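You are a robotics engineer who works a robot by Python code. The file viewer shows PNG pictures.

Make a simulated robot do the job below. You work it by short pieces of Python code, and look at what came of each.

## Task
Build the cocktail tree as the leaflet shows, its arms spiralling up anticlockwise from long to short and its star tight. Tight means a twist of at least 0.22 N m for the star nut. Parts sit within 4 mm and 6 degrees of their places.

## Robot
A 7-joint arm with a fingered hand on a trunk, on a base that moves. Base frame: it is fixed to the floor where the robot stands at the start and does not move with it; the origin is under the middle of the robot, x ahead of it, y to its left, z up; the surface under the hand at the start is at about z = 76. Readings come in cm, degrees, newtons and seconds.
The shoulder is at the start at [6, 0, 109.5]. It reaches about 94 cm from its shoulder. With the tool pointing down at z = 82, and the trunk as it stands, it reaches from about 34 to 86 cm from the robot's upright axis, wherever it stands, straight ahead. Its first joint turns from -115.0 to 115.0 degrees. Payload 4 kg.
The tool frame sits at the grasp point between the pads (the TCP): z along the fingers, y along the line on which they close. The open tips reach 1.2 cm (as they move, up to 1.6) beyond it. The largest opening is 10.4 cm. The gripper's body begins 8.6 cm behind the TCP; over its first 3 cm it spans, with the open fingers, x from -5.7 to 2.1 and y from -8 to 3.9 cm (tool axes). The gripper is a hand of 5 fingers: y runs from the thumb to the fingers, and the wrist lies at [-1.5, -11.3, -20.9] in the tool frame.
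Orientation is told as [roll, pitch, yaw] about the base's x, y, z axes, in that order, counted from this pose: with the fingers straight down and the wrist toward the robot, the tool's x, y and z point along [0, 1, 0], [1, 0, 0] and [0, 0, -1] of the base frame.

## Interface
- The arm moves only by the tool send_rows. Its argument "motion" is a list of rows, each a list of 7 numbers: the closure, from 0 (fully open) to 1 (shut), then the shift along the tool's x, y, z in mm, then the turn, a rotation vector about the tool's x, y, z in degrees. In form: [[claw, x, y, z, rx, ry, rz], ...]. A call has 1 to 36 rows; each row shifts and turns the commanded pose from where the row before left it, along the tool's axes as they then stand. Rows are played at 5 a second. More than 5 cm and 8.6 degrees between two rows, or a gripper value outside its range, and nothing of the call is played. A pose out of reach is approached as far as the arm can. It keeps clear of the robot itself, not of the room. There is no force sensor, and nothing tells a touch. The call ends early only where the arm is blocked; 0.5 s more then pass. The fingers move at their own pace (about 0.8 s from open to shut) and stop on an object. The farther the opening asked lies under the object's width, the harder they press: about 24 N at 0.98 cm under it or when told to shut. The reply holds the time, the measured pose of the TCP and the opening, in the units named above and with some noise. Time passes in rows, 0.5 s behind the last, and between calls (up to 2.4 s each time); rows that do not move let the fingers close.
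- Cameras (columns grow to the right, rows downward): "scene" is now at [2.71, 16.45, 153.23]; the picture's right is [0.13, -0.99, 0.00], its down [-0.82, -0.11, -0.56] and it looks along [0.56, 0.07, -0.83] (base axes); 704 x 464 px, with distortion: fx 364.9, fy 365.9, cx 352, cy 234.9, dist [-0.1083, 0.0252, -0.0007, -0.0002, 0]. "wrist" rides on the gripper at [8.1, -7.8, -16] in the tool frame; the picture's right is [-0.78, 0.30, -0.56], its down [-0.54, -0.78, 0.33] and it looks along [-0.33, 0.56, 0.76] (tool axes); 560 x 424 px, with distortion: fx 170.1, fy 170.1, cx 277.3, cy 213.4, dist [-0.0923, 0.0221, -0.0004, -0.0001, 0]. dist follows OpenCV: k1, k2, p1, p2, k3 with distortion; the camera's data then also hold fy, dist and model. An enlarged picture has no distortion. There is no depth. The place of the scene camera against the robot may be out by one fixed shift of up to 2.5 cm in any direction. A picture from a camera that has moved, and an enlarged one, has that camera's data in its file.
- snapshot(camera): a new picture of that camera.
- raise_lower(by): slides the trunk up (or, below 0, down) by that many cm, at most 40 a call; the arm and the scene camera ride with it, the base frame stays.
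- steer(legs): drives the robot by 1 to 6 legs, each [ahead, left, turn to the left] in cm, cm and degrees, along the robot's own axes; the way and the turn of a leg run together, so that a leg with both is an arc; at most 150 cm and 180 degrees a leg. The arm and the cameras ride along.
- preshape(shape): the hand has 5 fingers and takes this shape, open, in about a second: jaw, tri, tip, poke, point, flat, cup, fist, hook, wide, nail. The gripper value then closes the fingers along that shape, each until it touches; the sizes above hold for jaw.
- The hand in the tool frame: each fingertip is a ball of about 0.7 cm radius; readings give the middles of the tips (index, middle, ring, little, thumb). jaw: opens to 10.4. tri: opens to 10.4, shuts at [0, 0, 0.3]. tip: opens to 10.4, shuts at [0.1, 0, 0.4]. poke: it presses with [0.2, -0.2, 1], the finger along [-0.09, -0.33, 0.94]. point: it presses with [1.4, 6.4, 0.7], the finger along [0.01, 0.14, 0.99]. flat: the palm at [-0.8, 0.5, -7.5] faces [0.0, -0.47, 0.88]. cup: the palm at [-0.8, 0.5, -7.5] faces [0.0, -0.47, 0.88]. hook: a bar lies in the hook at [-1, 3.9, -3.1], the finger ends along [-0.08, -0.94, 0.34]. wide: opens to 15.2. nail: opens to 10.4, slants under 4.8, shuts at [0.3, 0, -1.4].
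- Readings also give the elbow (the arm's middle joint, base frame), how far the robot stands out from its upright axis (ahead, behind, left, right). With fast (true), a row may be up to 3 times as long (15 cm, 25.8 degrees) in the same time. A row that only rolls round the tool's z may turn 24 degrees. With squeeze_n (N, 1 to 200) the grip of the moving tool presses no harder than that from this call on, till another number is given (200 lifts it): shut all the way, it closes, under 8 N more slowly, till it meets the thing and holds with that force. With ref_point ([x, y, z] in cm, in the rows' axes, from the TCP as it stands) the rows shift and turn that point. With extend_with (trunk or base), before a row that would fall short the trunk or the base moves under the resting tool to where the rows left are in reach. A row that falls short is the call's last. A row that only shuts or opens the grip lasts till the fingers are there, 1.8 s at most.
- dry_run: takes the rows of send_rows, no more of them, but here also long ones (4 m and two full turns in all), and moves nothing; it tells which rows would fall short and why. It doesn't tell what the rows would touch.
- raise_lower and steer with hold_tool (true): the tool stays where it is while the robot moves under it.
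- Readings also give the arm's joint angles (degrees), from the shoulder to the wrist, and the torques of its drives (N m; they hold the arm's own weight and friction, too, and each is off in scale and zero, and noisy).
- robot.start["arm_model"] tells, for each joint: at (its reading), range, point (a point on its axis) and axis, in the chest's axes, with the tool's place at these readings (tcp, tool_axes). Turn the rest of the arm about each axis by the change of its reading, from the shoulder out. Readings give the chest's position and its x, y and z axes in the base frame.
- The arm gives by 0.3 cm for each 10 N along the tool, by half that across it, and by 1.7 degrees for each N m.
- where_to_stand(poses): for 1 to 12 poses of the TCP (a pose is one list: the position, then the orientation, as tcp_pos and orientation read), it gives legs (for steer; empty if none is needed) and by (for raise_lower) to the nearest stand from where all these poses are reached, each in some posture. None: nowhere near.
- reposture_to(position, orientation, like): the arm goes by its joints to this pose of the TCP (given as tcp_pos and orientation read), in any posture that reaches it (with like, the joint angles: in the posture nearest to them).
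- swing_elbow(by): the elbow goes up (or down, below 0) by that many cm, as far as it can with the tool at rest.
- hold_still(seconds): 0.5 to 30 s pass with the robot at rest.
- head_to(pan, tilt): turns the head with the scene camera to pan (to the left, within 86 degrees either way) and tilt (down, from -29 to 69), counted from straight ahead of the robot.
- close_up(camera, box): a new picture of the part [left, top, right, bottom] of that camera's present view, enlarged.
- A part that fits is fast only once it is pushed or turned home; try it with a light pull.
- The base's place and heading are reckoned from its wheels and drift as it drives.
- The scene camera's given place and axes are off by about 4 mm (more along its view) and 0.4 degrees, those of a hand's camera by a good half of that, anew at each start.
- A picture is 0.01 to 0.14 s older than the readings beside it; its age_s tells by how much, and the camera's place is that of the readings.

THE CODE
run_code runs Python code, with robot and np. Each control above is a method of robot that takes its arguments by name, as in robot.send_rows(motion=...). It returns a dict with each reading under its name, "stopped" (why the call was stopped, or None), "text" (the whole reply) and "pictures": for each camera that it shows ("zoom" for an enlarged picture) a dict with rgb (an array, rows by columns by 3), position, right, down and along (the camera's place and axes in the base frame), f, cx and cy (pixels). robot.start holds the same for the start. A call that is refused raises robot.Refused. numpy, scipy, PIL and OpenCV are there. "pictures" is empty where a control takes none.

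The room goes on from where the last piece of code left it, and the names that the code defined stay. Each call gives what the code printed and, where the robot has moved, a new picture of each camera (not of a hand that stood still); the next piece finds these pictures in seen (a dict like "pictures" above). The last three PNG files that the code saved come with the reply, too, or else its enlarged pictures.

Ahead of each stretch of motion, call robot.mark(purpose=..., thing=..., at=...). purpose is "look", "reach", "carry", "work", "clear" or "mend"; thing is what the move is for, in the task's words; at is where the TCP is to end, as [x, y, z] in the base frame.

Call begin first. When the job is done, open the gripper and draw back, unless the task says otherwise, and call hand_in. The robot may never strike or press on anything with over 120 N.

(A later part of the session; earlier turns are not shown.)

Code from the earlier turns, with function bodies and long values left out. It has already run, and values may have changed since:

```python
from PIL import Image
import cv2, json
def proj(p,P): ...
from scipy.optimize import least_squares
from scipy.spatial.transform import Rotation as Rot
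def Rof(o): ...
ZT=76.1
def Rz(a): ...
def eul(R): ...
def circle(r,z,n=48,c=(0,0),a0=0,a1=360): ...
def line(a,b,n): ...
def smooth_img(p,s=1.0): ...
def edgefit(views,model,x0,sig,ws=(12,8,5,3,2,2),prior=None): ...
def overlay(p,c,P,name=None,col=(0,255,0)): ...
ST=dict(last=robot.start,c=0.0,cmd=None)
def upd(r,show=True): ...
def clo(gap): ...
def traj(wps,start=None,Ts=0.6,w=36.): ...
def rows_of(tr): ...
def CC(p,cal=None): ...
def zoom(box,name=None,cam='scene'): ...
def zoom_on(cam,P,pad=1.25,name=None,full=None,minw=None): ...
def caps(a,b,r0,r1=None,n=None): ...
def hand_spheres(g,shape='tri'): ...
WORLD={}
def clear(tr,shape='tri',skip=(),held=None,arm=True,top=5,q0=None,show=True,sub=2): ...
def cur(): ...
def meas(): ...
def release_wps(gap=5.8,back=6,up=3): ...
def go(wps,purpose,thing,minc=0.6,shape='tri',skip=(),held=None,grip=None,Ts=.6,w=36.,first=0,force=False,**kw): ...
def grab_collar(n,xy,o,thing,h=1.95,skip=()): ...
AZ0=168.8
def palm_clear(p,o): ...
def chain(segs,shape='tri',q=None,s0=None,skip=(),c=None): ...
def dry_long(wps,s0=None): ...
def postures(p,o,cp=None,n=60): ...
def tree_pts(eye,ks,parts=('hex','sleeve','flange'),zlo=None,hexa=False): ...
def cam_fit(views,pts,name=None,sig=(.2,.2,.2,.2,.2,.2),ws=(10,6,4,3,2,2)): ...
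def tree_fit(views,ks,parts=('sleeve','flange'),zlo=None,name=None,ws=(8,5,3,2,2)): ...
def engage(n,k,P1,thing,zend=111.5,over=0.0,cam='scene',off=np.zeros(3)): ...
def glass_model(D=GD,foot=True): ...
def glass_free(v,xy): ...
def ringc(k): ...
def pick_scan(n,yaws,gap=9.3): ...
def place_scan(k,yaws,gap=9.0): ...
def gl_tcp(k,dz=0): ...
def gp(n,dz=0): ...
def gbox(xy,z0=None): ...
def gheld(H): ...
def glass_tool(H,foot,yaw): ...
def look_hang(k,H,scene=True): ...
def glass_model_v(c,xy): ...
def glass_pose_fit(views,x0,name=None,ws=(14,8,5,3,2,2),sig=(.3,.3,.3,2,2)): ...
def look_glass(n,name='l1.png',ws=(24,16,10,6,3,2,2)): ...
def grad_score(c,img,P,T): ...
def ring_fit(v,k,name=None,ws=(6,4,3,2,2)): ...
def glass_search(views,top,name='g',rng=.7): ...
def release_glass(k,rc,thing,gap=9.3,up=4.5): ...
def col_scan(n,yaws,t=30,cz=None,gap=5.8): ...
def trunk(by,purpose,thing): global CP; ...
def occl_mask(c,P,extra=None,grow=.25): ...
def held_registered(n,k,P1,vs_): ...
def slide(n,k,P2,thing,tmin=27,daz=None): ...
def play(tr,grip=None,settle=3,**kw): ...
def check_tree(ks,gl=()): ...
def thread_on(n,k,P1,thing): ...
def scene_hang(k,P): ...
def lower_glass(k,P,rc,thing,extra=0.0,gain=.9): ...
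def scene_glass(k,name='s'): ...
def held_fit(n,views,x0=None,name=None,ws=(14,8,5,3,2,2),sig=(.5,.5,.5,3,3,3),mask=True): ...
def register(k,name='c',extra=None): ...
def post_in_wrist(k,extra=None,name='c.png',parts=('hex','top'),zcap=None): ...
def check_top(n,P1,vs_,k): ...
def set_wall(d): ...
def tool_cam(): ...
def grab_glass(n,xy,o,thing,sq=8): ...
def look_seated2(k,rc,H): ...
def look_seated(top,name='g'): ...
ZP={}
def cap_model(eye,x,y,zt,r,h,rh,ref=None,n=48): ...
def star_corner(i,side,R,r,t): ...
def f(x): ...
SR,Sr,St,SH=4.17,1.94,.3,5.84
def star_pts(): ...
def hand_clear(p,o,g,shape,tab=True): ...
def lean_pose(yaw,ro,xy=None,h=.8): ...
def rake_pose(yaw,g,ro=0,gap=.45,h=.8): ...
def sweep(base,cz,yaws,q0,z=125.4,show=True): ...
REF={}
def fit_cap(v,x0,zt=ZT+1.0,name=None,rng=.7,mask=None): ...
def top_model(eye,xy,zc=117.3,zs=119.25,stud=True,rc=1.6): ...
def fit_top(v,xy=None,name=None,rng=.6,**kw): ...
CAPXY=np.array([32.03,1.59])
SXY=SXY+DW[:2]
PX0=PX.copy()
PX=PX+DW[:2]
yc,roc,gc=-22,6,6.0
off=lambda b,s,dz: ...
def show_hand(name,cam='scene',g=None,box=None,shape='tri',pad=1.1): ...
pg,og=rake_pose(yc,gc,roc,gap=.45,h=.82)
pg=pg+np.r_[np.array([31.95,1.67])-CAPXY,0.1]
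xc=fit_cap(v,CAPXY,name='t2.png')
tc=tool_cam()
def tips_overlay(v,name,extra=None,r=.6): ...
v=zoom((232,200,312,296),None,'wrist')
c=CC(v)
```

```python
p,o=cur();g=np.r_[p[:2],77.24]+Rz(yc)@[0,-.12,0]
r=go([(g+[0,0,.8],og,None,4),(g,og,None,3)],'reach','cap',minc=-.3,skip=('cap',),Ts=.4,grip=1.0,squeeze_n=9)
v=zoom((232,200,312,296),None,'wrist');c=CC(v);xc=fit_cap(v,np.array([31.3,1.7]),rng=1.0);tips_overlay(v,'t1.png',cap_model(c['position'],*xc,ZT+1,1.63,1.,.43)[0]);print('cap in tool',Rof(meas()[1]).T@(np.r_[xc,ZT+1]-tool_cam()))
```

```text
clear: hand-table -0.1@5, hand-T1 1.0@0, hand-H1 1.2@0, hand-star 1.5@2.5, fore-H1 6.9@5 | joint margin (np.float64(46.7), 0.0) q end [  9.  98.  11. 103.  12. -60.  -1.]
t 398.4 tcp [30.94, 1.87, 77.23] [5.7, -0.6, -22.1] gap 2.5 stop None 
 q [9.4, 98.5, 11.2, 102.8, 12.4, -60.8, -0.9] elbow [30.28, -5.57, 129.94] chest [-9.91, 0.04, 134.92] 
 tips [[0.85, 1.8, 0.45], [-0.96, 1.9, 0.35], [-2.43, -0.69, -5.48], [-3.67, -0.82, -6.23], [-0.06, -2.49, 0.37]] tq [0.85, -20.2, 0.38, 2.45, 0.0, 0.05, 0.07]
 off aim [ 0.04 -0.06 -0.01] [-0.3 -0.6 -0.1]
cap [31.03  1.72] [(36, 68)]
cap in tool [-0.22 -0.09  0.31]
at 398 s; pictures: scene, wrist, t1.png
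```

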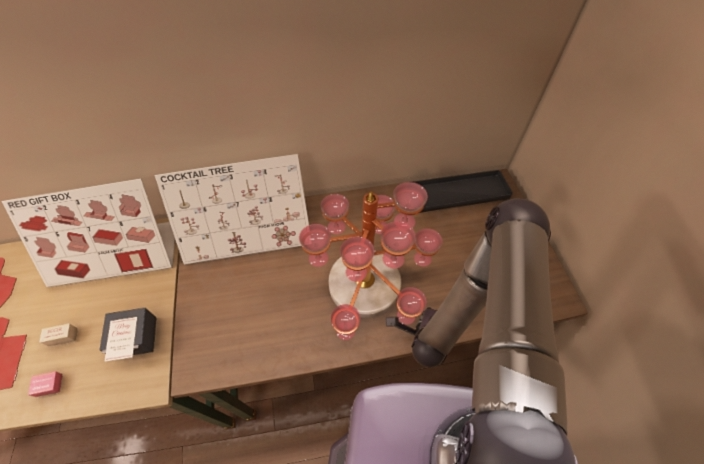

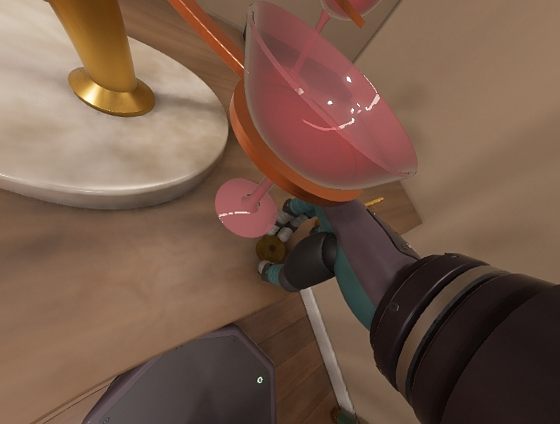

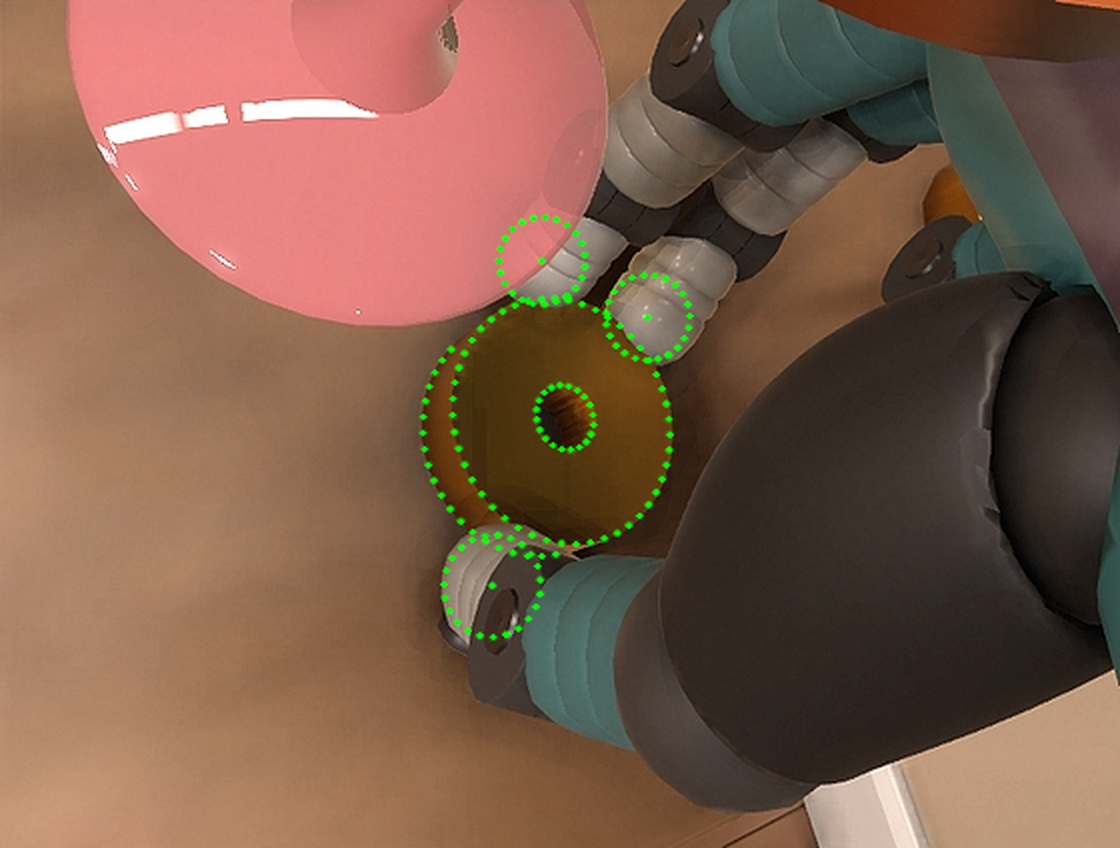

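```python
CV0=v;CM0=meas();CT0=tool_cam();WORLD.pop('cap')
p,o=cur();o2=lambda b,s,dz:p+Rz(yc)@[-b,s,dz]
capheld=np.vstack([circle(1.63,z,16,(-.2,-.15))[0] for z in(.3,1.3)])
r=go([(o2(0,0,.7),og,None,3),(o2(1.5,-.9,1.6),og,None,6),(o2(2.8,-2.2,3.2),og,None,8),(o2(3,-2.5,7),og,None,10)],'carry','cap',minc=-.3,Ts=.5,held=capheld)
v=zoom((232,200,312,296),None,'wrist');CV1=v
Image.fromarray(np.clip(np.hstack([CV0['rgb'],v['rgb']])*1.6,0,255).astype(np.uint8)).save('t1.png')
```

```text
clear: hand-table -0.1@0, hand-star 1.6@1, hand-T1 1.6@2, hand-H1 2.0@3, held-H1 3.9@6.5 | joint margin (np.float64(33.4), 9.0) q end [ 11.  89.  10. 119.  11. -66.   2.]
t 400.7 tcp [27.06, 0.66, 84.16] [5.8, -0.3, -22.2] gap 2.33 stop None 
 q [12.4, 90.2, 10.7, 118.5, 10.5, -67.4, 0.4] elbow [30.34, -7.45, 135.15] chest [-9.91, 0.04, 134.94] 
 tips [[0.92, 1.66, 0.4], [-0.86, 1.79, 0.29], [-2.46, -0.48, -6.49], [-3.68, -0.56, -7.08], [0.02, -2.16, 0.31]] tq [1.01, -23.38, 0.58, 2.27, -0.07, -0.7, 0.1]
 off aim [-0.12 -0.07 -0.08] [-0.2 -0.3 -0.2]
at 401 s; pictures: scene, wrist, t1.png
```

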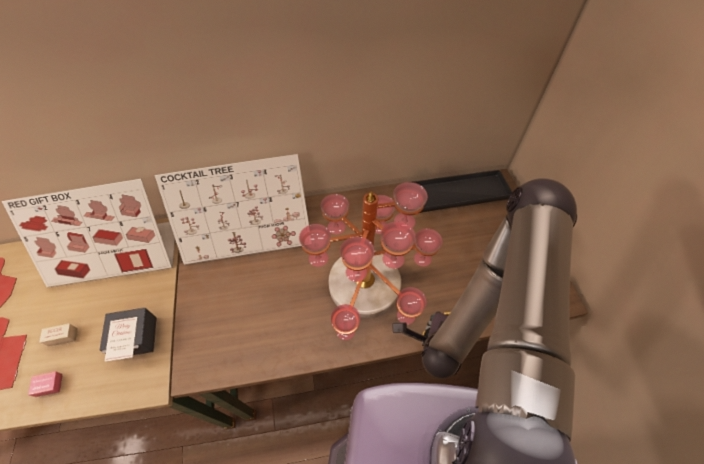

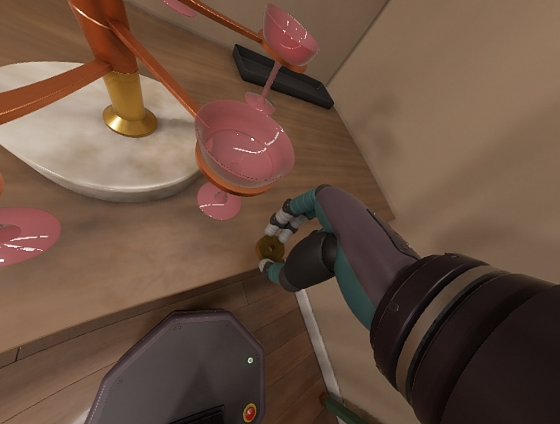

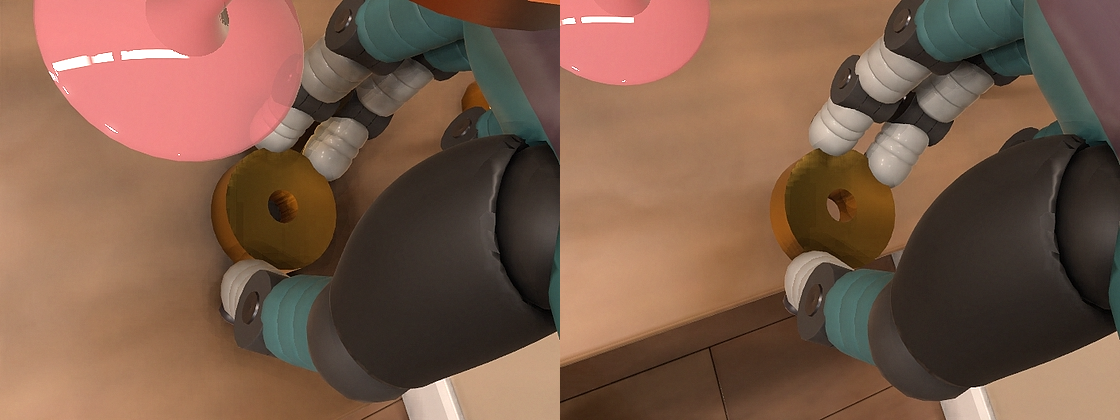

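```python
oc=np.array([5.9,-.3,115.]);hc=np.array([-.1,-.1,.3])
ph=np.r_[PX,119.25+2.4+1.0]-Rof(oc)@hc;print(ph)
r=go([(o2(2.5,-3.2,22),(5.9,-.3,-22),None,16),((32,1,119),(5.9,-.3,26),None,18),((38,8,126),(5.9,-.3,75),None,18),(ph+[0,0,1.5],oc,None,14),(ph,oc,None,6)],'carry','cap',held=capheld,w=33)
box=np.array([np.r_[PX,115.5],np.r_[PX,123.5],np.r_[PX+[2,2],122],np.r_[PX-[2,2],122],np.r_[PX+[2,-2],122],np.r_[PX-[2,-2],122]])
vs=zoom_on('scene',box,1.15,name='t1.png');vw=zoom_on('wrist',box,1.1,name='t2.png',minw=(20,15))
```

```text
[ 43.91  19.45 122.96]
clear: hand-H1 2.3@0, held-post 2.5@30, hand-post 2.5@30, hand-T1 2.8@0, held-H1 3.2@4.5 | joint margin (np.float64(10.3), 9.0) q end [ 24.  74.  82.  69. -35.  82. -73.]
t 406.9 tcp [43.73, 19.55, 122.85] [5.9, -0.1, 115.0] gap 2.18 stop None 
 q [24.5, 78.0, 88.5, 70.1, -41.8, 84.3, -68.4] elbow [27.0, -14.25, 142.1] chest [-9.66, 0.19, 134.73] 
 tips [[0.78, 1.69, 0.45], [-0.82, 1.79, 0.37], [-2.51, -0.49, -6.59], [-3.63, -0.53, -7.12], [-0.16, -2.18, 0.22]] tq [0.65, -28.66, 5.36, -1.98, 0.91, -0.13, 0.08]
 off aim [-0.18  0.1  -0.11] [0.  0.2 0. ]
at 407 s; pictures: scene, wrist, t1.png, t2.png
```

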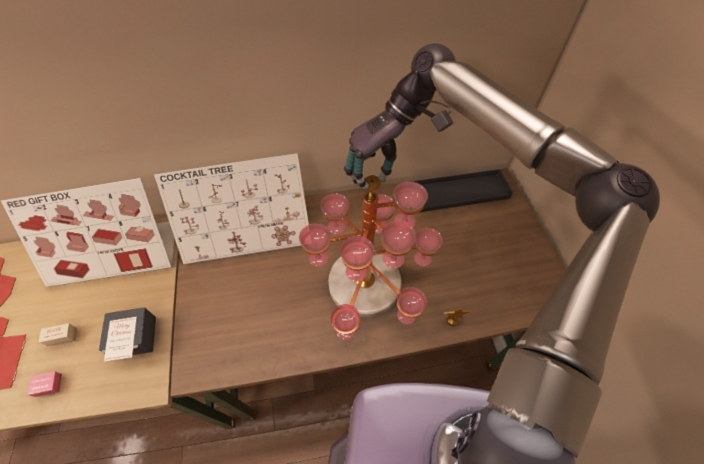

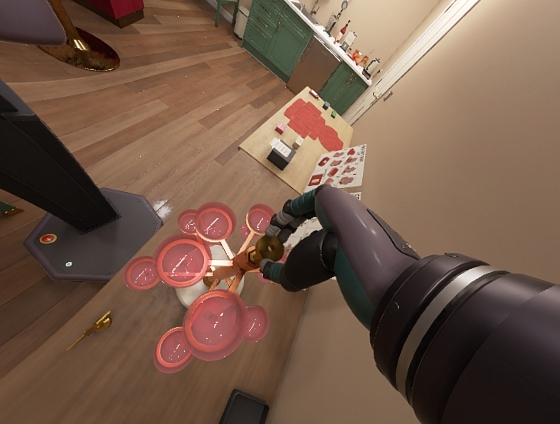

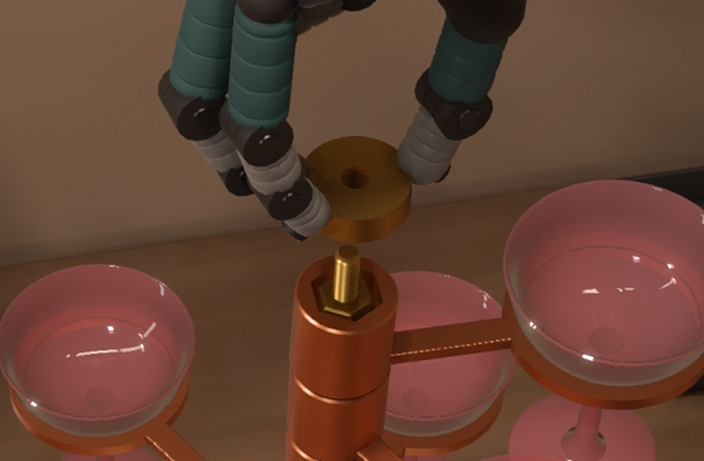

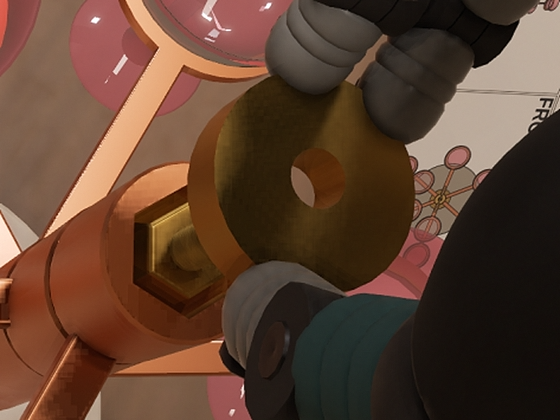

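```python
TD=dict(zc=117.3,r1=1.51,rc=1.6,rh=1.1,ah=AZ0,dx=0.,dy=0.,rs=.4,rt=.33,zs=119.15)
def top_edges(eye,D,parts='ABCDE',ref=None):
    """local to the collar's axis; eye relative to it (xy)"""
    Ps=[];Ts=[];tag=[];e=eye if ref is None else ref
    def add(a,b,t):
        if t in parts: Ps.append(a);Ts.append(b);tag.extend([t]*len(a))
    a,b,_=circle(D['r1'],D['zc'],60);add(a,b,'A')
    s=np.array([D['dx'],D['dy']])
    for t,xy,r,z0,z1,n in(('B',np.zeros(2),D['rc'],D['zc']-3.1,D['zc']-.2,14),('D',s,D['rs'],D['zc']+.25,D['zs']-.15,12)):
        u=eye[:2]-xy;d=np.linalg.norm(u);a0=np.arctan2(u[1],u[0]);da=np.arccos(r/d)
        for sg in(-1,1):
            q=xy+r*np.array([np.cos(a0+sg*da),np.sin(a0+sg*da)]);add(*line((*q,z0),(*q,z1),n),t)
    for i in range(6):
        a1,a2=np.radians(D['ah']+30+60*i),np.radians(D['ah']+90+60*i);A=np.array([np.cos(a1),np.sin(a1),0])*D['rh'];B=np.array([np.cos(a2),np.sin(a2),0])*D['rh']
        add(*line(A*.88+B*.12+[0,0,D['zc']],A*.12+B*.88+[0,0,D['zc']],7),'C')
    a,b,_=circle(D['rt'],D['zs'],20,s);add(a,b,'E')
    return np.vstack(Ps),np.vstack(Ts),np.array(tag)
def hid_by_stud(eye,P,tag,D):
    s=np.array([D['dx'],D['dy']]);h=np.zeros(len(P),bool)
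    for z in np.arange(D['zc'],D['zs']+.05,.05):
        t=(z-P[:,2])/(eye[2]-P[:,2]);q=P[:,:2]+t[:,None]*(eye[:2]-P[:,:2]);h|=(np.linalg.norm(q-s,axis=1)<D['rs']+.06)
    return h&np.isin(tag,['A','C'])
views=[ZP['w1'],ZP['w2'],ZP['w3'],ZP['s1'],REF['post']];cs=[CC(v) for v in views];keys=list(TD)
starts=np.array([[44.01,19.38],[43.89,19.44],[43.86,19.45],[43.94,19.52],[43.95,19.43]])
Ms=[]
for c,s in zip(cs,starts):
    e=c['position']-np.r_[s,0];P,T,tag=top_edges(e,TD);Ms.append(~hid_by_stud(e,P,tag,TD))
for i,v in enumerate(views[:3]):
    P,T,tag=top_edges(cs[i]['position']-np.r_[starts[i],0],TD);overlay(v,cs[i],P[Ms[i]]+np.r_[starts[i],0],'t%d.png'%(i+1))
```

```text
at 407 s; pictures: t1.png, t2.png, t3.png
```

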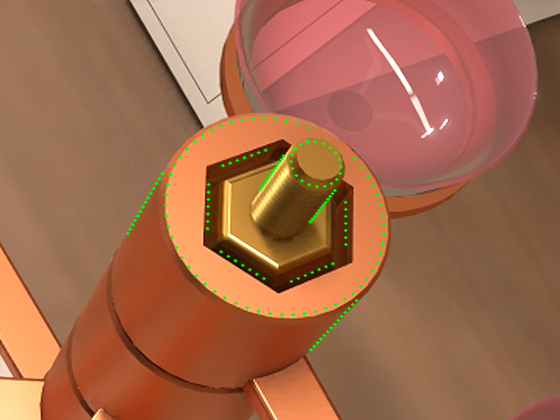

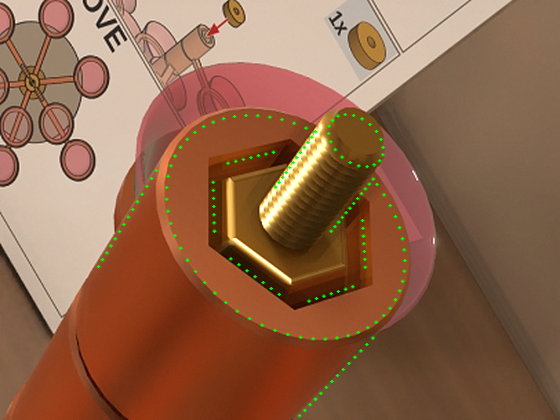

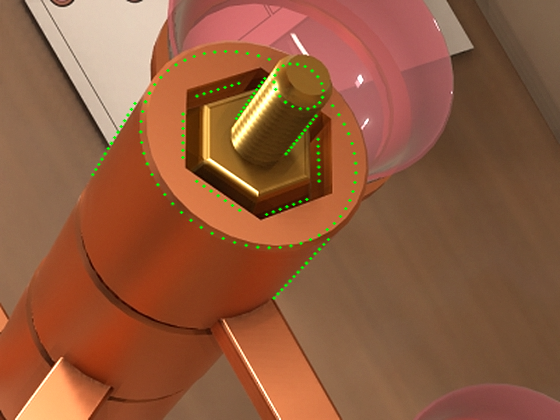

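```python
def hexc(D,i): a=np.radians(D['ah']+30+60*i);return np.array([D['rh']*np.cos(a),D['rh']*np.sin(a),D['zc']])
pk=[([(206,165),(204,245),(278,293),(353,262),(353,187),(283,140)],(320,160)),([(208,157),(209,246),(295,309),(371,288),(369,203),(290,140)],(358,130)),([(187,89),(186,166),(261,219),(332,193),(330,117),(261,67)],(306,76)),([(292,178),(302,229),(367,252),(420,214)],(356,133))]
idx=[[int(np.argmin([np.linalg.norm(proj(cs[j],hexc(TD,i)+np.r_[starts[j],0])-q) for i in range(6)])) for q in pk[j][0]] for j in range(4)]
def f(x):
    D=dict(TD,rh=x[0],ah=x[1],dx=x[2],dy=x[3],zs=x[4]);r=[]
    for j in range(4):
        o=np.r_[PX0,0]+x[5+3*j:8+3*j]
        for i,q in zip(idx[j],pk[j][0]): r+=list(proj(cs[j],hexc(D,i)+o)-q)
        r+=list(proj(cs[j],np.array([D['dx'],D['dy'],D['zs']])+o)-pk[j][1])
    return np.r_[r,x[5:]/.1]
s=least_squares(f,np.r_[1.2,AZ0,0,0,119.2,np.zeros(12)]);print(s.x,np.sqrt(np.mean(s.fun**2)))
TD.update(rh=s.x[0],ah=s.x[1],dx=s.x[2],dy=s.x[3],zs=s.x[4]);offs=s.x[5:].copy()
keys=['r1','rc','rh','ah','dx','dy','rs','rt','zs']
def model(x,i,ref):
    D=dict(TD,**dict(zip(keys,x)));o=np.r_[PX0,0]+x[9+3*i:12+3*i];P,T,tag=top_edges(cs[i]['position']-o,D);return cs[i],P[Ms[i]]+o,T[Ms[i]]
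x,info=edgefit(views[:4],model,np.r_[[TD[k] for k in keys],offs],[.05,.05,.03,1,.03,.03,.03,.03,.05]+[.05]*12,ws=(4,3,2,2));print(dict(zip(keys,x.round(3))),x[9:],info)
TD.update(zip(keys,x))
for i in(1,2,3): overlay(views[i],*model(x,i,x)[:2],'t%d.png'%i)
```

```text
[  1.19 167.96  -0.02   0.03 119.21   0.14  -0.09   0.06  -0.03  -0.03   0.1    0.09   0.08   0.06   0.02  -0.03  -0.03] 0.9838828849867378
{'r1': np.float64(1.55), 'rc': np.float64(1.594), 'rh': np.float64(1.189), 'ah': np.float64(168.195), 'dx': np.float64(0.008), 'dy': np.float64(0.047), 'rs': np.float64(0.392), 'rt': np.float64(0.294), 'zs': np.float64(119.202)} [ 0.14 -0.08  0.04 -0.02 -0.01  0.09  0.07  0.06  0.08  0.02 -0.05 -0.03] [(140, 163), (130, 161), (131, 161), (122, 161)]
at 407 s; pictures: t1.png, t2.png, t3.png
```

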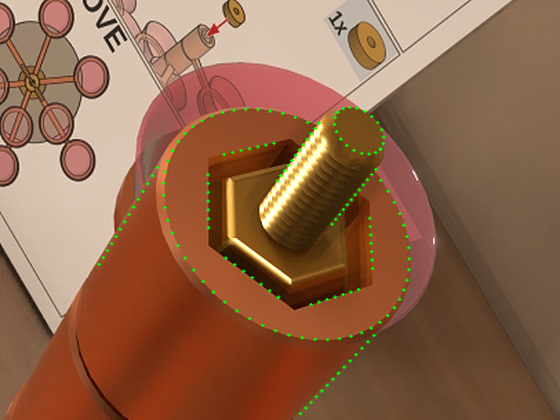

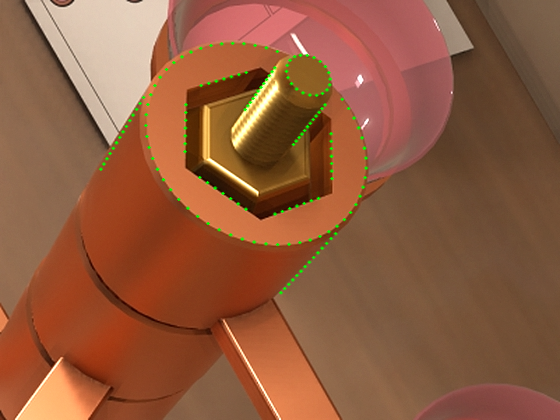

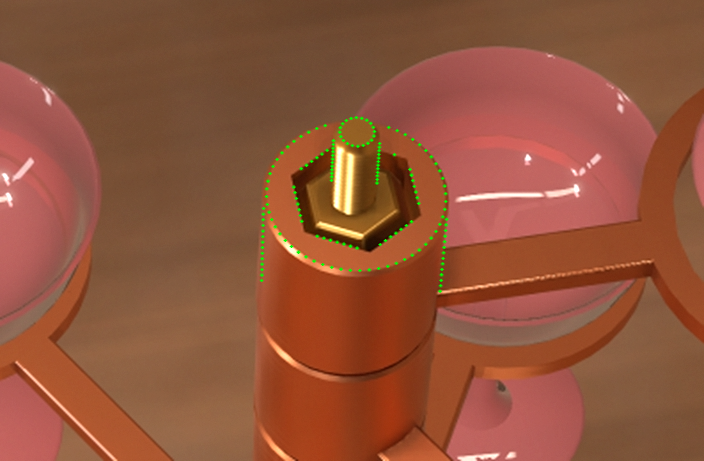

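```python
def finger_spheres():
    T=np.array(ST['last']['fingertips']);S=[]
    for i,d in((0,[.1,.6,-.8]),(1,[0,.6,-.8]),(4,[0,-.5,-.87])):
        S.append(caps(T[i],T[i]+3.5*np.array(d),.72,1.0))
    return np.vstack(S)
def hid_by_spheres(eye,P,S):
    d=P-eye;L=np.linalg.norm(d,axis=1);u=d/L[:,None];w=S[:,:3]-eye;t=u@w.T;dist2=(w**2).sum(1)[None]-t**2
    return ((dist2<S[:,3]**2)&(t<L[:,None]+S[:,3]*.5)).any(1)
def hid_by_cyl(eye,P,c,r,z0,z1):
    h=np.zeros(len(P),bool)
    for z in np.linspace(z0,z1,12):
        t=(z-P[:,2])/(eye[2]-P[:,2]);q=P[:,:2]+t[:,None]*(eye[:2]-P[:,:2]);h|=(np.linalg.norm(q-c[:2],axis=1)<r)&(t>0)
    return h
CD=dict(r=1.62,h=1.0,rh=.43)
def cap_edges(eye,top,Rc,D=CD):
    e=Rc.T@(eye-top);u=e[:2]/np.linalg.norm(e[:2])
    a,b,nn=circle(D['r'],0,60);a2,b2,_=circle(D['r'],-D['h'],60);a3,b3,n3=circle(D['rh'],0,24);a4,b4,_=circle(D['rh'],-D['h'],24)
    sh=e[:2]/e[2]*D['h'];vis=np.r_[np.ones(60,bool),nn[:,:2]@u>.15,np.ones(24,bool),np.linalg.norm(a4[:,:2]+sh,axis=1)<D['rh']-.03]
    return np.vstack([a,a2,a3,a4])@Rc.T+top,np.vstack([b,b2,b3,b4])@Rc.T,vis
def cap_vs_stud(e0=None,names=('t1.png','t2.png'),tilt_sig=3,free=False,t0=(0,0),ws=(6,4,3,2,2)):
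    t,o=meas();t=.5*(t+tool_cam());R=Rof(o);top0=t+R@hc;S=finger_spheres();S=np.c_[S[:,:3]@R.T+t,S[:,3]]
    box=np.array([np.r_[PX,114.8],top0+[0,0,.5]]+[top0+[a,b,0] for a in(-1.8,1.8) for b in(-1.8,1.8)])
    vs=[zoom_on('scene',box,1.1,minw=(24,16)),zoom_on('wrist',box,1.15,minw=(20,15))];cs=[CC(v) for v in vs];O=np.r_[PX,0];Ms=[];offs=[];es=[]
    for v,c in zip(vs,cs):
        eye=c['position'];P,T,tag=top_edges(eye-O,TD);m=~hid_by_stud(eye-O,P,tag,TD)&~hid_by_cyl(eye,P+O,top0,1.8,top0[2]-1.05,top0[2])&~hid_by_spheres(eye,P+O,S)
        img=smooth_img(v,2.5);gs=np.arange(-.4,.41,.04);b=max((grad_score(c,img,P[m]+O+[a,b,0],T[m]),a,b) for a in gs for b in gs);offs.append([b[1],b[2],0])
        P,T,vis=cap_edges(eye,top0,np.eye(3));vis&=~hid_by_spheres(eye,P,S)
        b2=max((grad_score(c,img,P[vis]+[a,b,0],T[vis]),a,b) for a in gs for b in gs);es.append(top0-O+[b2[1]-b[1],b2[2]-b[2],0]);Ms.append((m,vis))
    def solve(x0,sig,shared,ws):
        def model(x,i,ref):
            c=cs[i];o=O+x[5+3*i:8+3*i];P,T,tag=top_edges(c['position']-o,TD);Rc=Rot.from_rotvec(np.radians([x[3],x[4],0])).as_matrix()
            D=dict(r=x[11],h=x[12],rh=x[13]);P2,T2,_=cap_edges(c['position'],o+x[:3]+(0 if shared else x[14+3*i:17+3*i]),Rc,D);m,vis=Ms[i]
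            return c,np.vstack([P[m]+o,P2[vis]]),np.vstack([T[m],T2[vis]])
        return edgefit(vs,model,x0,sig,ws=ws),model
    em=np.mean(es,0);sd=[.03,.05,.02] if free else [.001]*3
    (x,info),model=solve(np.r_[em,t0,offs[0],offs[1],CD['r'],CD['h'],CD['rh'],es[0]-em,es[1]-em],[.3]*3+[tilt_sig]*2+[.1]*6+sd+[.1]*6,False,ws)
    rays=[]
    for i in range(2):
        q=x[:3]+x[14+3*i:17+3*i];d=q+O+x[5+3*i:8+3*i]-cs[i]['position'];d/=np.linalg.norm(d);rays.append((q,np.eye(3)-np.outer(d,d)))
    X=np.linalg.solve(sum(M for q,M in rays),sum(M@q for q,M in rays));print('ray miss',[round(np.linalg.norm(M@(X-q)),3) for q,M in rays])
    x0=x[:14].copy();x0[:3]=X
    (x,info),model=solve(x0,[.1]*3+[tilt_sig]*2+[.1]*6+sd,True,(3,2,2))
    for i in range(2): overlay(vs[i],*model(x,i,x)[:2],names[i])
    Rc=Rot.from_rotvec(np.radians([x[3],x[4],0])).as_matrix();bot=x[:3]-Rc[:,2]*x[12]-[TD['dx'],TD['dy'],TD['zs']]
    print('hole bottom - stud top',bot.round(3),'tilt rotvec',x[3:5],'post offs',x[5:11],'dims',x[11:14].round(3),info);return bot,x[3:5]
bot,tl=cap_vs_stud(free=True)
```

```text
ray miss [np.float64(0.002), np.float64(0.002)]
hole bottom - stud top [-0.13 -0.11  2.47] tilt rotvec [-1.08 -0.55] post offs [ 0.08 -0.08 -0.08  0.11  0.19  0.01] dims [1.64 1.   0.45] [(195, 237), (164, 183)]
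at 407 s; pictures: t1.png, t2.png
```

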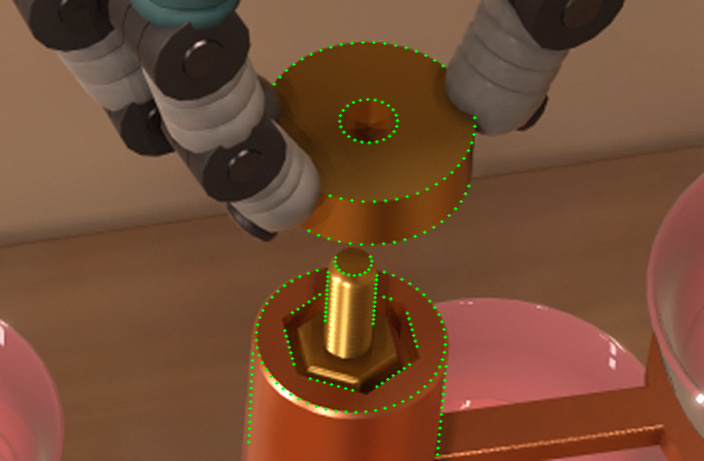

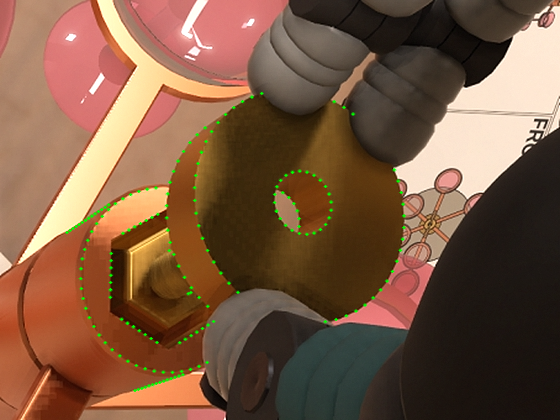

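```python
CD.update(r=1.64,h=1.0,rh=.45)
p,o=cur();o2_=eul(Rot.from_rotvec(-.8*np.radians([*tl,0])).as_matrix()@Rof(o));hb=hc+[0,0,1.]
p2=p+Rof(o)@hb-Rof(o2_)@hb+[-bot[0],-bot[1],-bot[2]+.25]
r=go([(p2+[0,0,1],o2_,None,4),(p2,o2_,None,3)],'carry','cap',skip=('post',),Ts=.4)
bot,tl=cap_vs_stud()
```

```text
clear: hand-T8 2.4@6, hand-H8 5.5@6, hand-T7 5.8@6, hand-H7 8.3@6, hand-T6 9.2@6 | joint margin (np.float64(30.6), 0.0) q end [ 24.  77.  82.  70. -36.  81. -73.]
t 408.7 tcp [43.86, 19.64, 120.43] [5.8, -0.9, 115.0] gap 2.18 stop None 
 q [24.8, 80.1, 87.1, 70.5, -42.3, 82.4, -70.0] elbow [27.19, -14.45, 140.71] chest [-9.66, 0.19, 134.73] 
 tips [[0.78, 1.69, 0.45], [-0.82, 1.79, 0.37], [-2.51, -0.49, -6.59], [-3.63, -0.53, -7.12], [-0.16, -2.18, 0.22]] tq [0.67, -28.79, 5.42, -1.76, 0.97, -0.1, 0.07]
 off aim [-0.19  0.1  -0.31] [-0.14  0.37  0.  ]
ray miss [np.float64(0.001), np.float64(0.001)]
hole bottom - stud top [ 0.03 -0.06  0.09] tilt rotvec [-0.24 -0.31] post offs [ 0.06 -0.08 -0.04  0.17  0.18  0.14] dims [1.64 1.   0.45] [(144, 169), (142, 152)]
at 409 s; pictures: scene, wrist, t1.png, t2.png
```

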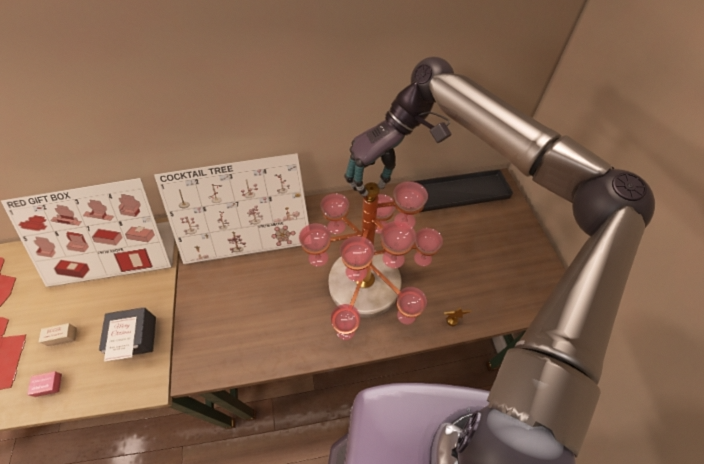

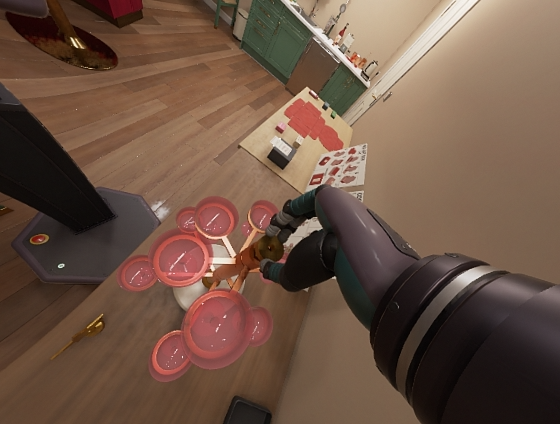

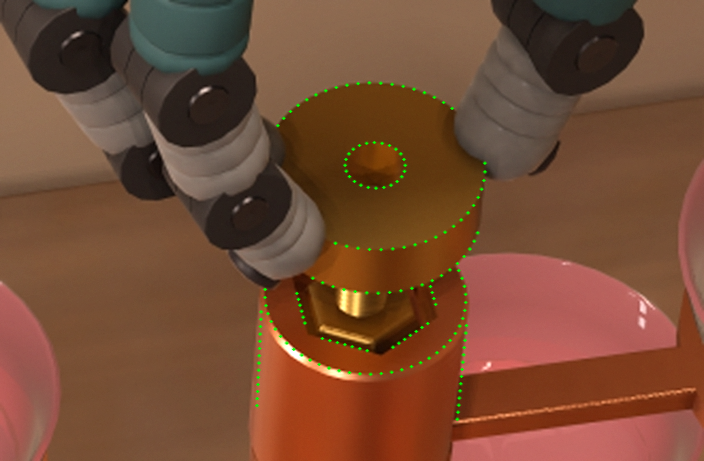

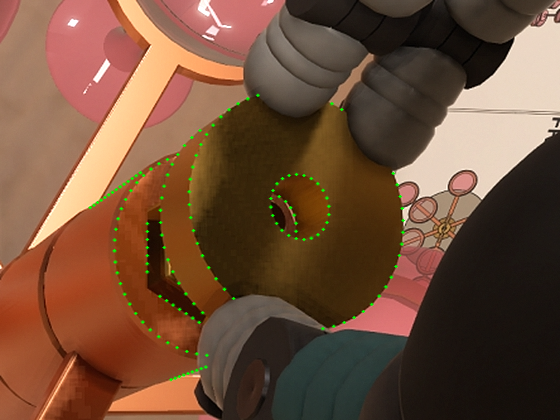

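```python
p,o=cur();d=np.array([-.03,.05,0])
r=go([(p+d+[0,0,-.1],o,None,1),(p+d+[0,0,-.6],o,None,1.5),(p+d+[0,0,-1.95],o,None,2.5)],'carry','cap',skip=('post',),Ts=.4)
box=np.array([np.r_[PX,115],np.r_[PX,120.5],np.r_[PX+[2,2],118],np.r_[PX-[2,2],118],np.r_[PX+[2,-2],118],np.r_[PX-[2,-2],118]])
vs=zoom_on('scene',box,1.15,name='t1.png',minw=(24,16));vw=zoom_on('wrist',box,1.1,name='t2.png',minw=(20,15))
```

```text
clear: hand-T8 0.5@7, hand-T7 3.9@7, hand-H8 4.2@7, hand-H7 6.8@7, hand-T6 7.3@7 | joint margin (np.float64(32.2), 0.0) q end [ 24.  78.  80.  70. -37.  79. -74.]
NOT PLAYED 7 every row is in reach
fingertips at the last pose, as now bent (base frame): [[42.4, 20.8, 118.3], [43.8, 21.6, 118.2], [47.0, 20.4, 125.0], [48.1, 20.9, 125.4], [44.9, 17.7, 118.3]]
Traceback (most recent call last):
  File "code170", line 2, in <module>
    r=go([(p+d+[0,0,-.1],o,None,1),(p+d+[0,0,-.6],o,None,1.5),(p+d+[0,0,-1.95],o,None,2.5)],'carry','cap',skip=('post',),Ts=.4)
  File "code37", line 5, in go
    print('NOT PLAYED',len(tr)-1,d['text']);raise RuntimeError('not played')
                                            ^^^^^^^^^^^^^^^^^^^^^^^^^^^^^^^^
RuntimeError: not played
at 409 s; pictures: scene, wrist
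```

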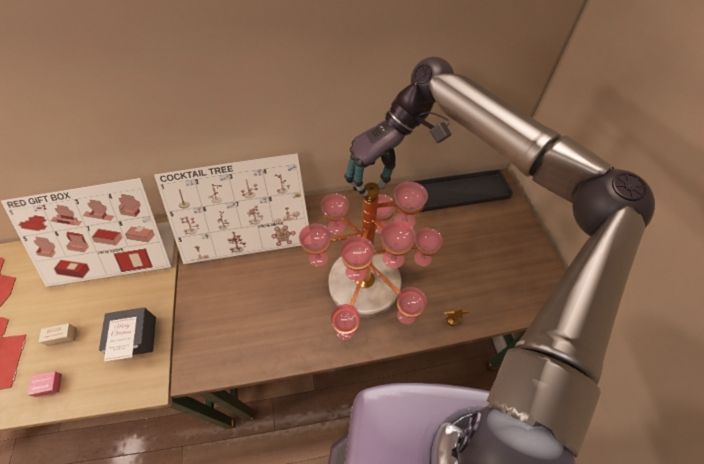

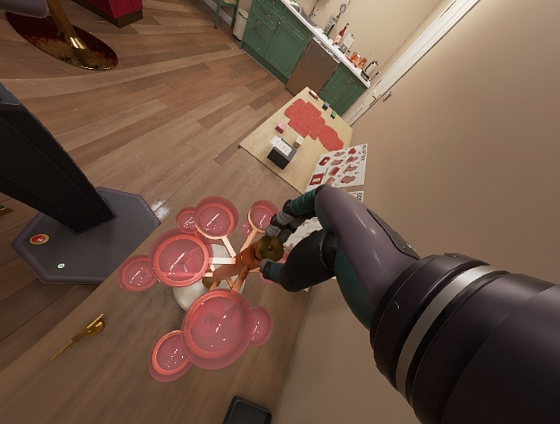

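```python
r=go([(p+d+[0,0,-.1],o,None,1),(p+d+[0,0,-.6],o,None,1.5),(p+d+[0,0,-1.95],o,None,2.5)],'carry','cap',skip=('post','T8'),Ts=.4)
box=np.array([np.r_[PX,115],np.r_[PX,120.5],np.r_[PX+[2,2],118],np.r_[PX-[2,2],118],np.r_[PX+[2,-2],118],np.r_[PX-[2,-2],118]])
vs=zoom_on('scene',box,1.15,name='t1.png',minw=(24,16));vw=zoom_on('wrist',box,1.1,name='t2.png',minw=(20,15))
```

```text
clear: hand-T7 3.9@7, hand-H8 4.2@7, hand-H7 6.8@7, hand-T6 7.3@7, hand-H6 9.2@7 | joint margin (np.float64(32.2), 0.0) q end [ 24.  78.  80.  70. -37.  79. -74.]
t 410.4 tcp [43.79, 19.66, 118.49] [5.8, -0.9, 115.0] gap 2.3 stop None 
 q [24.8, 81.4, 85.8, 71.2, -43.1, 80.7, -70.9] elbow [27.2, -14.74, 140.1] chest [-9.66, 0.19, 134.73] 
 tips [[0.88, 1.72, 0.39], [-0.91, 1.64, 0.3], [-2.51, -0.49, -6.59], [-3.63, -0.53, -7.12], [-0.02, -2.18, 0.28]] tq [1.29, -28.81, 5.47, -1.51, 0.94, -0.22, 0.09]
 off aim [-0.23  0.07 -0.3 ] [-0.14  0.37  0.  ]
at 410 s; pictures: scene, wrist, t1.png, t2.png
```

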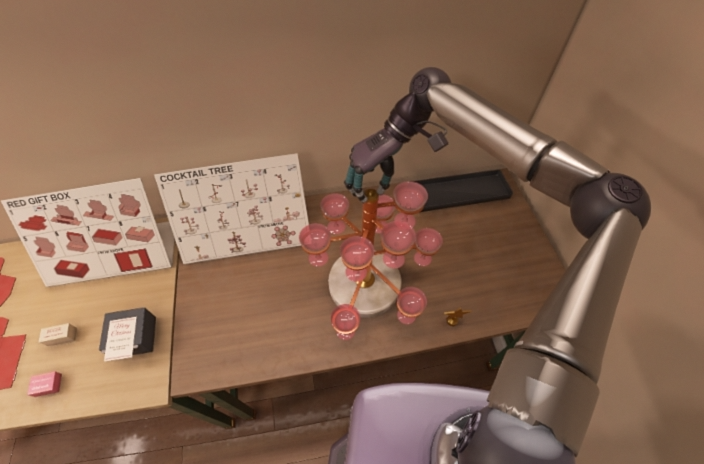

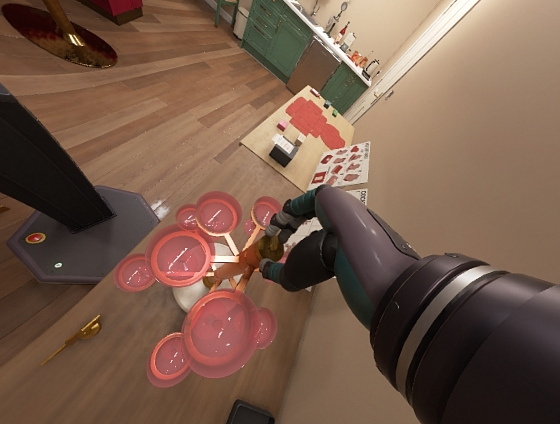

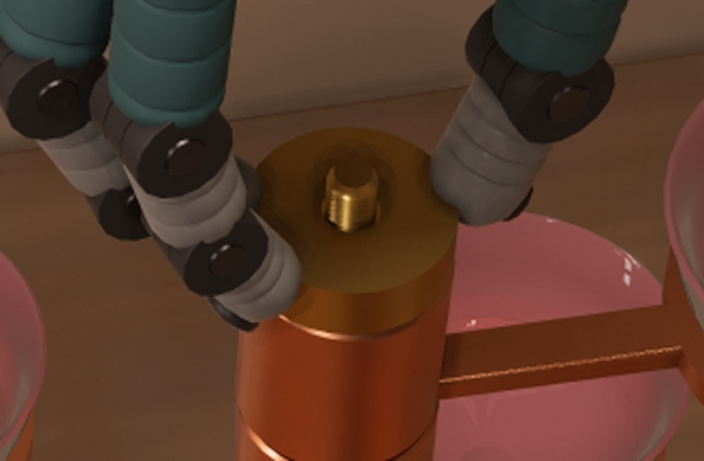

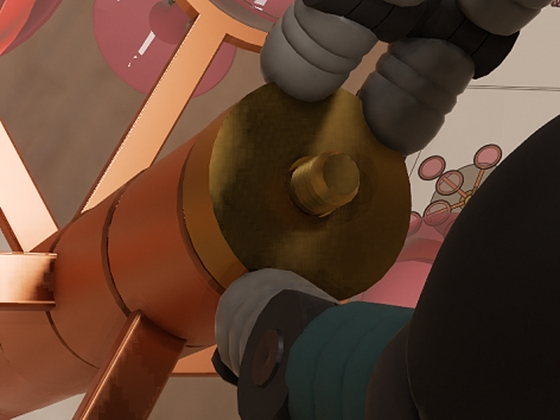

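```python
WORLD['cap']=np.vstack([circle(r_,z,30,PX)[0] for r_,z in((1.64,117.5),(1.64,118.3),(1,118.3))])
p,o=cur();ys=11.7;ZG_S=ZT+SH+.8
ST['c']=clo(5.0)
tr=traj([('wait',.4),(p+[0,0,4],o,None,10)],Ts=.4)
robot.mark(purpose='clear',thing='cap',at=[float(a) for a in tr[-1,:3]]);play(tr)
vs=zoom_on('scene',box,1.15,name='t1.png',minw=(24,16));vw=zoom_on('wrist',box,1.1,name='t2.png',minw=(20,15));CAPV=[vs,vw]
wps=[((42,10,126),(2,0,85),None,18),((38,-6,120),(0,0,45),None,22),((35.6,-8,104),(0,0,ys),None,22),(np.r_[SXY,ZG_S+8],(0,0,ys),None,16)]
tr=traj(wps);clear(tr);print(len(tr),robot.dry_run(motion=rows_of(tr))['text']);
clear(np.array([np.r_[SXY,ZG_S+dz,0,0,ys,c_] for dz,c_ in((8,0),(5,.4),(0,.6))]),shape='jaw');
```

```text
t 413.0 tcp [43.86, 19.47, 122.65] [5.7, -0.9, 115.0] gap 4.99 stop None 
 q [24.8, 78.9, 88.6, 70.2, -41.9, 83.9, -69.0] elbow [26.94, -14.44, 141.86] chest [-9.72, 0.15, 135.08] 
 tips [[0.9, 3.21, 0.45], [-0.89, 3.23, 0.41], [-2.44, -0.7, -5.53], [-3.74, -0.78, -6.26], [-0.02, -3.35, 0.18]] tq [0.61, -29.65, 5.41, -1.85, 0.97, -0.12, 0.12]
 off aim [-0.16 -0.12 -0.14] [-0.24  0.37  0.  ]
clear: hand-post 3.2@2, hand-cap 3.6@0, hand-star 4.6@22, hand-T8 4.8@0, hand-H8 5.8@0.5 | joint margin (np.float64(28.2), 16.0) q end [ 33.  72.  11. 113. -26. -35. -19.]
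23 every row is in reach
fingertips at the last pose, as now bent (base frame): [[38.2, -6.0, 90.3], [38.6, -7.7, 90.3], [35.0, -10.1, 96.2], [35.2, -11.3, 96.9], [32.0, -8.2, 90.4]]
clear: hand-star 1.9@2, hand-table 5.5@2, hand-H2 7.1@0, hand-H1 7.2@2, hand-T2 7.7@0 | joint margin (np.float64(-25.6), 0.0) q end [ 31.  85.   8. 102. -27. -39. -18.]
at 413 s; pictures: scene, wrist, t1.png, t2.png
```

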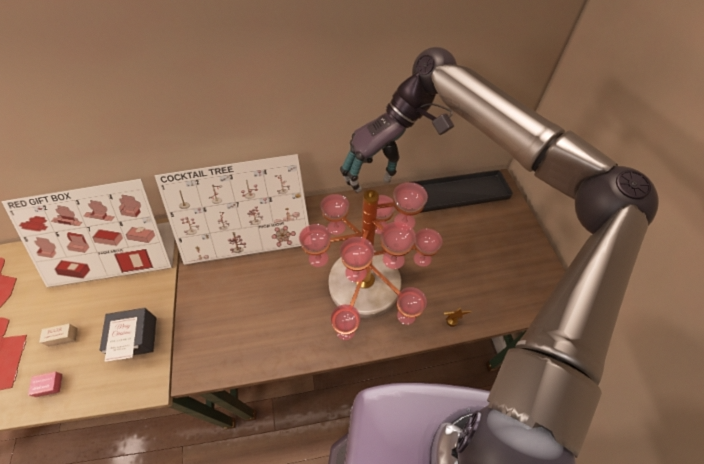

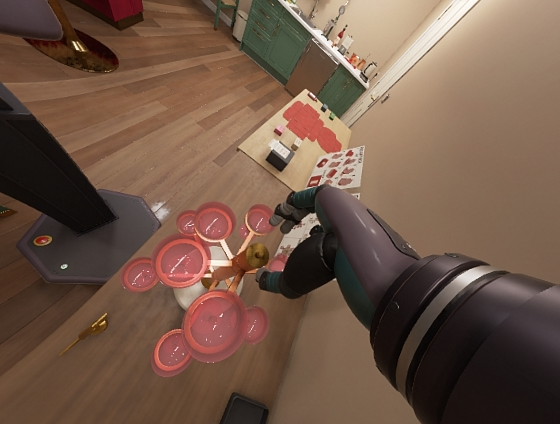

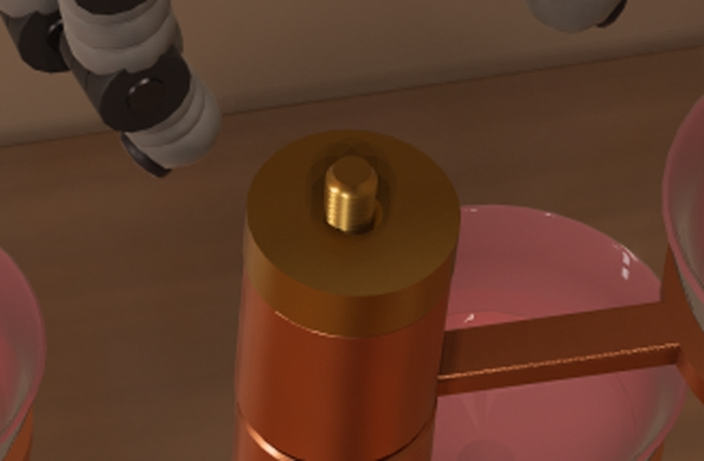

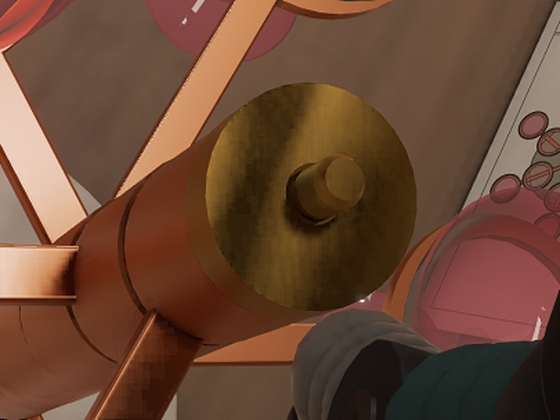

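```python
def capped_edges(eye,D):
    """local to the stud's axis: cap top, cap/collar outline, joint line, stud"""
    Ps=[];Ts=[];tag=[]
    def add(a,b,t): Ps.append(a);Ts.append(b);tag.extend([t]*len(a))
    c=np.array([D['cx'],D['cy']]);k=np.array([-TD['dx'],-TD['dy']]);zt=D['zt'];u=eye[:2]/np.linalg.norm(eye[:2]);a0=np.degrees(np.arctan2(u[1],u[0]))
    add(*circle(CD['r'],zt,60,c)[:2],'A');add(*circle(CD['r'],zt-CD['h'],26,c,a0-78,a0+78)[:2],'F');add(*circle(TD['rt'],D['zs'],20)[:2],'E')
    add(*circle(1.58,zt-CD['h']-3.4,22,k,a0-70,a0+70)[:2],'G')
    for t,xy,r,z0,z1,n in(('B',k,TD['rc'],zt-6,zt-1.2,16),('H',c,CD['r'],zt-.95,zt-.05,5),('D',np.zeros(2),TD['rs'],zt+.1,D['zs']-.15,6)):
        u=eye[:2]-xy;d=np.linalg.norm(u);a0=np.arctan2(u[1],u[0]);da=np.arccos(r/d)
        for sg in(-1,1):
            q=xy+r*np.array([np.cos(a0+sg*da),np.sin(a0+sg*da)]);add(*line((*q,z0),(*q,z1),n),t)
    return np.vstack(Ps),np.vstack(Ts),np.array(tag)
KD=dict(cx=0,cy=0,zt=118.3,zs=119.2);cs=[CC(v) for v in CAPV];O=np.r_[PX,0];of0=[]
for v,c in zip(CAPV,cs):
    P,T,tag=capped_edges(c['position']-O,KD);img=smooth_img(v,2.5);gs=np.arange(-.4,.41,.03);m=tag=='A';b=max((grad_score(c,img,P[m]+O+[a,b,0],T[m]),a,b) for a in gs for b in gs);of0+=[b[1],b[2],0]
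def model(x,i,ref):
    o=O+x[3+3*i:6+3*i];P,T,tag=capped_edges(cs[i]['position']-o,dict(KD,cx=x[0],cy=x[1],zs=x[2]));return cs[i],P+o,T
x,info=edgefit(CAPV,model,np.r_[0,0,119.2,of0],[.05,.05,.1]+[.1]*6,ws=(5,4,3,2,2));print(x.round(3),info);KD.update(cx=x[0],cy=x[1],zs=x[2])
for i in(0,1): overlay(CAPV[i],*model(x,i,x)[:2],'t%d.png'%(i+1))
r=go(wps,'reach','star nut')
robot.mark(purpose='reach',thing='star nut',at=[float(a) for a in np.r_[SXY,ZG_S]])
r=upd(robot.preshape(shape='jaw'));ST['c']=0.0
vw=zoom_on('wrist',WORLD['star'],1.3,name='t3.png')
```

```text
[ -0.02  -0.06 119.22   0.01  -0.03   0.     0.18   0.14   0.32] [(107, 182), (140, 182)]
clear: hand-post 3.2@2, hand-cap 3.6@0, hand-star 4.6@22, hand-T8 4.8@0, hand-H8 5.8@0.5 | joint margin (np.float64(28.2), 16.0) q end [ 33.  72.  11. 113. -26. -35. -19.]
t 417.9 tcp [35.09, -7.58, 90.65] [-0.1, -0.4, 11.7] gap 4.99 stop None 
 q [26.0, 71.0, 3.9, 113.7, -29.3, -39.3, -9.2] elbow [25.6, -14.42, 146.27] chest [-9.79, -0.06, 134.98] 
 tips [[0.9, 3.21, 0.45], [-0.89, 3.23, 0.41], [-2.44, -0.7, -5.53], [-3.74, -0.78, -6.26], [0.01, -3.32, 0.28]] tq [0.59, -24.7, 0.01, -0.59, 0.02, -0.76, 0.08]
 off aim [-0.22 -0.08 -0.08] [-0.1 -0.4  0. ]
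t 418.8 tcp [35.07, -7.56, 90.64] [-0.1, -0.4, 11.7] gap 9.5 stop None 
 q [26.0, 71.0, 3.9, 113.7, -29.2, -39.3, -9.2] elbow [25.6, -14.42, 146.27] chest [-9.79, -0.05, 134.98] 
 tips [[0.55, 5.7, 0.34], [-1.06, 5.82, 0.36], [-2.69, 4.8, 0.23], [-4.34, 4.55, -1.26], [-0.02, -5.93, 0.15]] tq [1.03, -25.94, 0.21, -0.3, -0.09, -0.78, 0.09]
at 419 s; pictures: scene, wrist, t1.png, t2.png, t3.png
```

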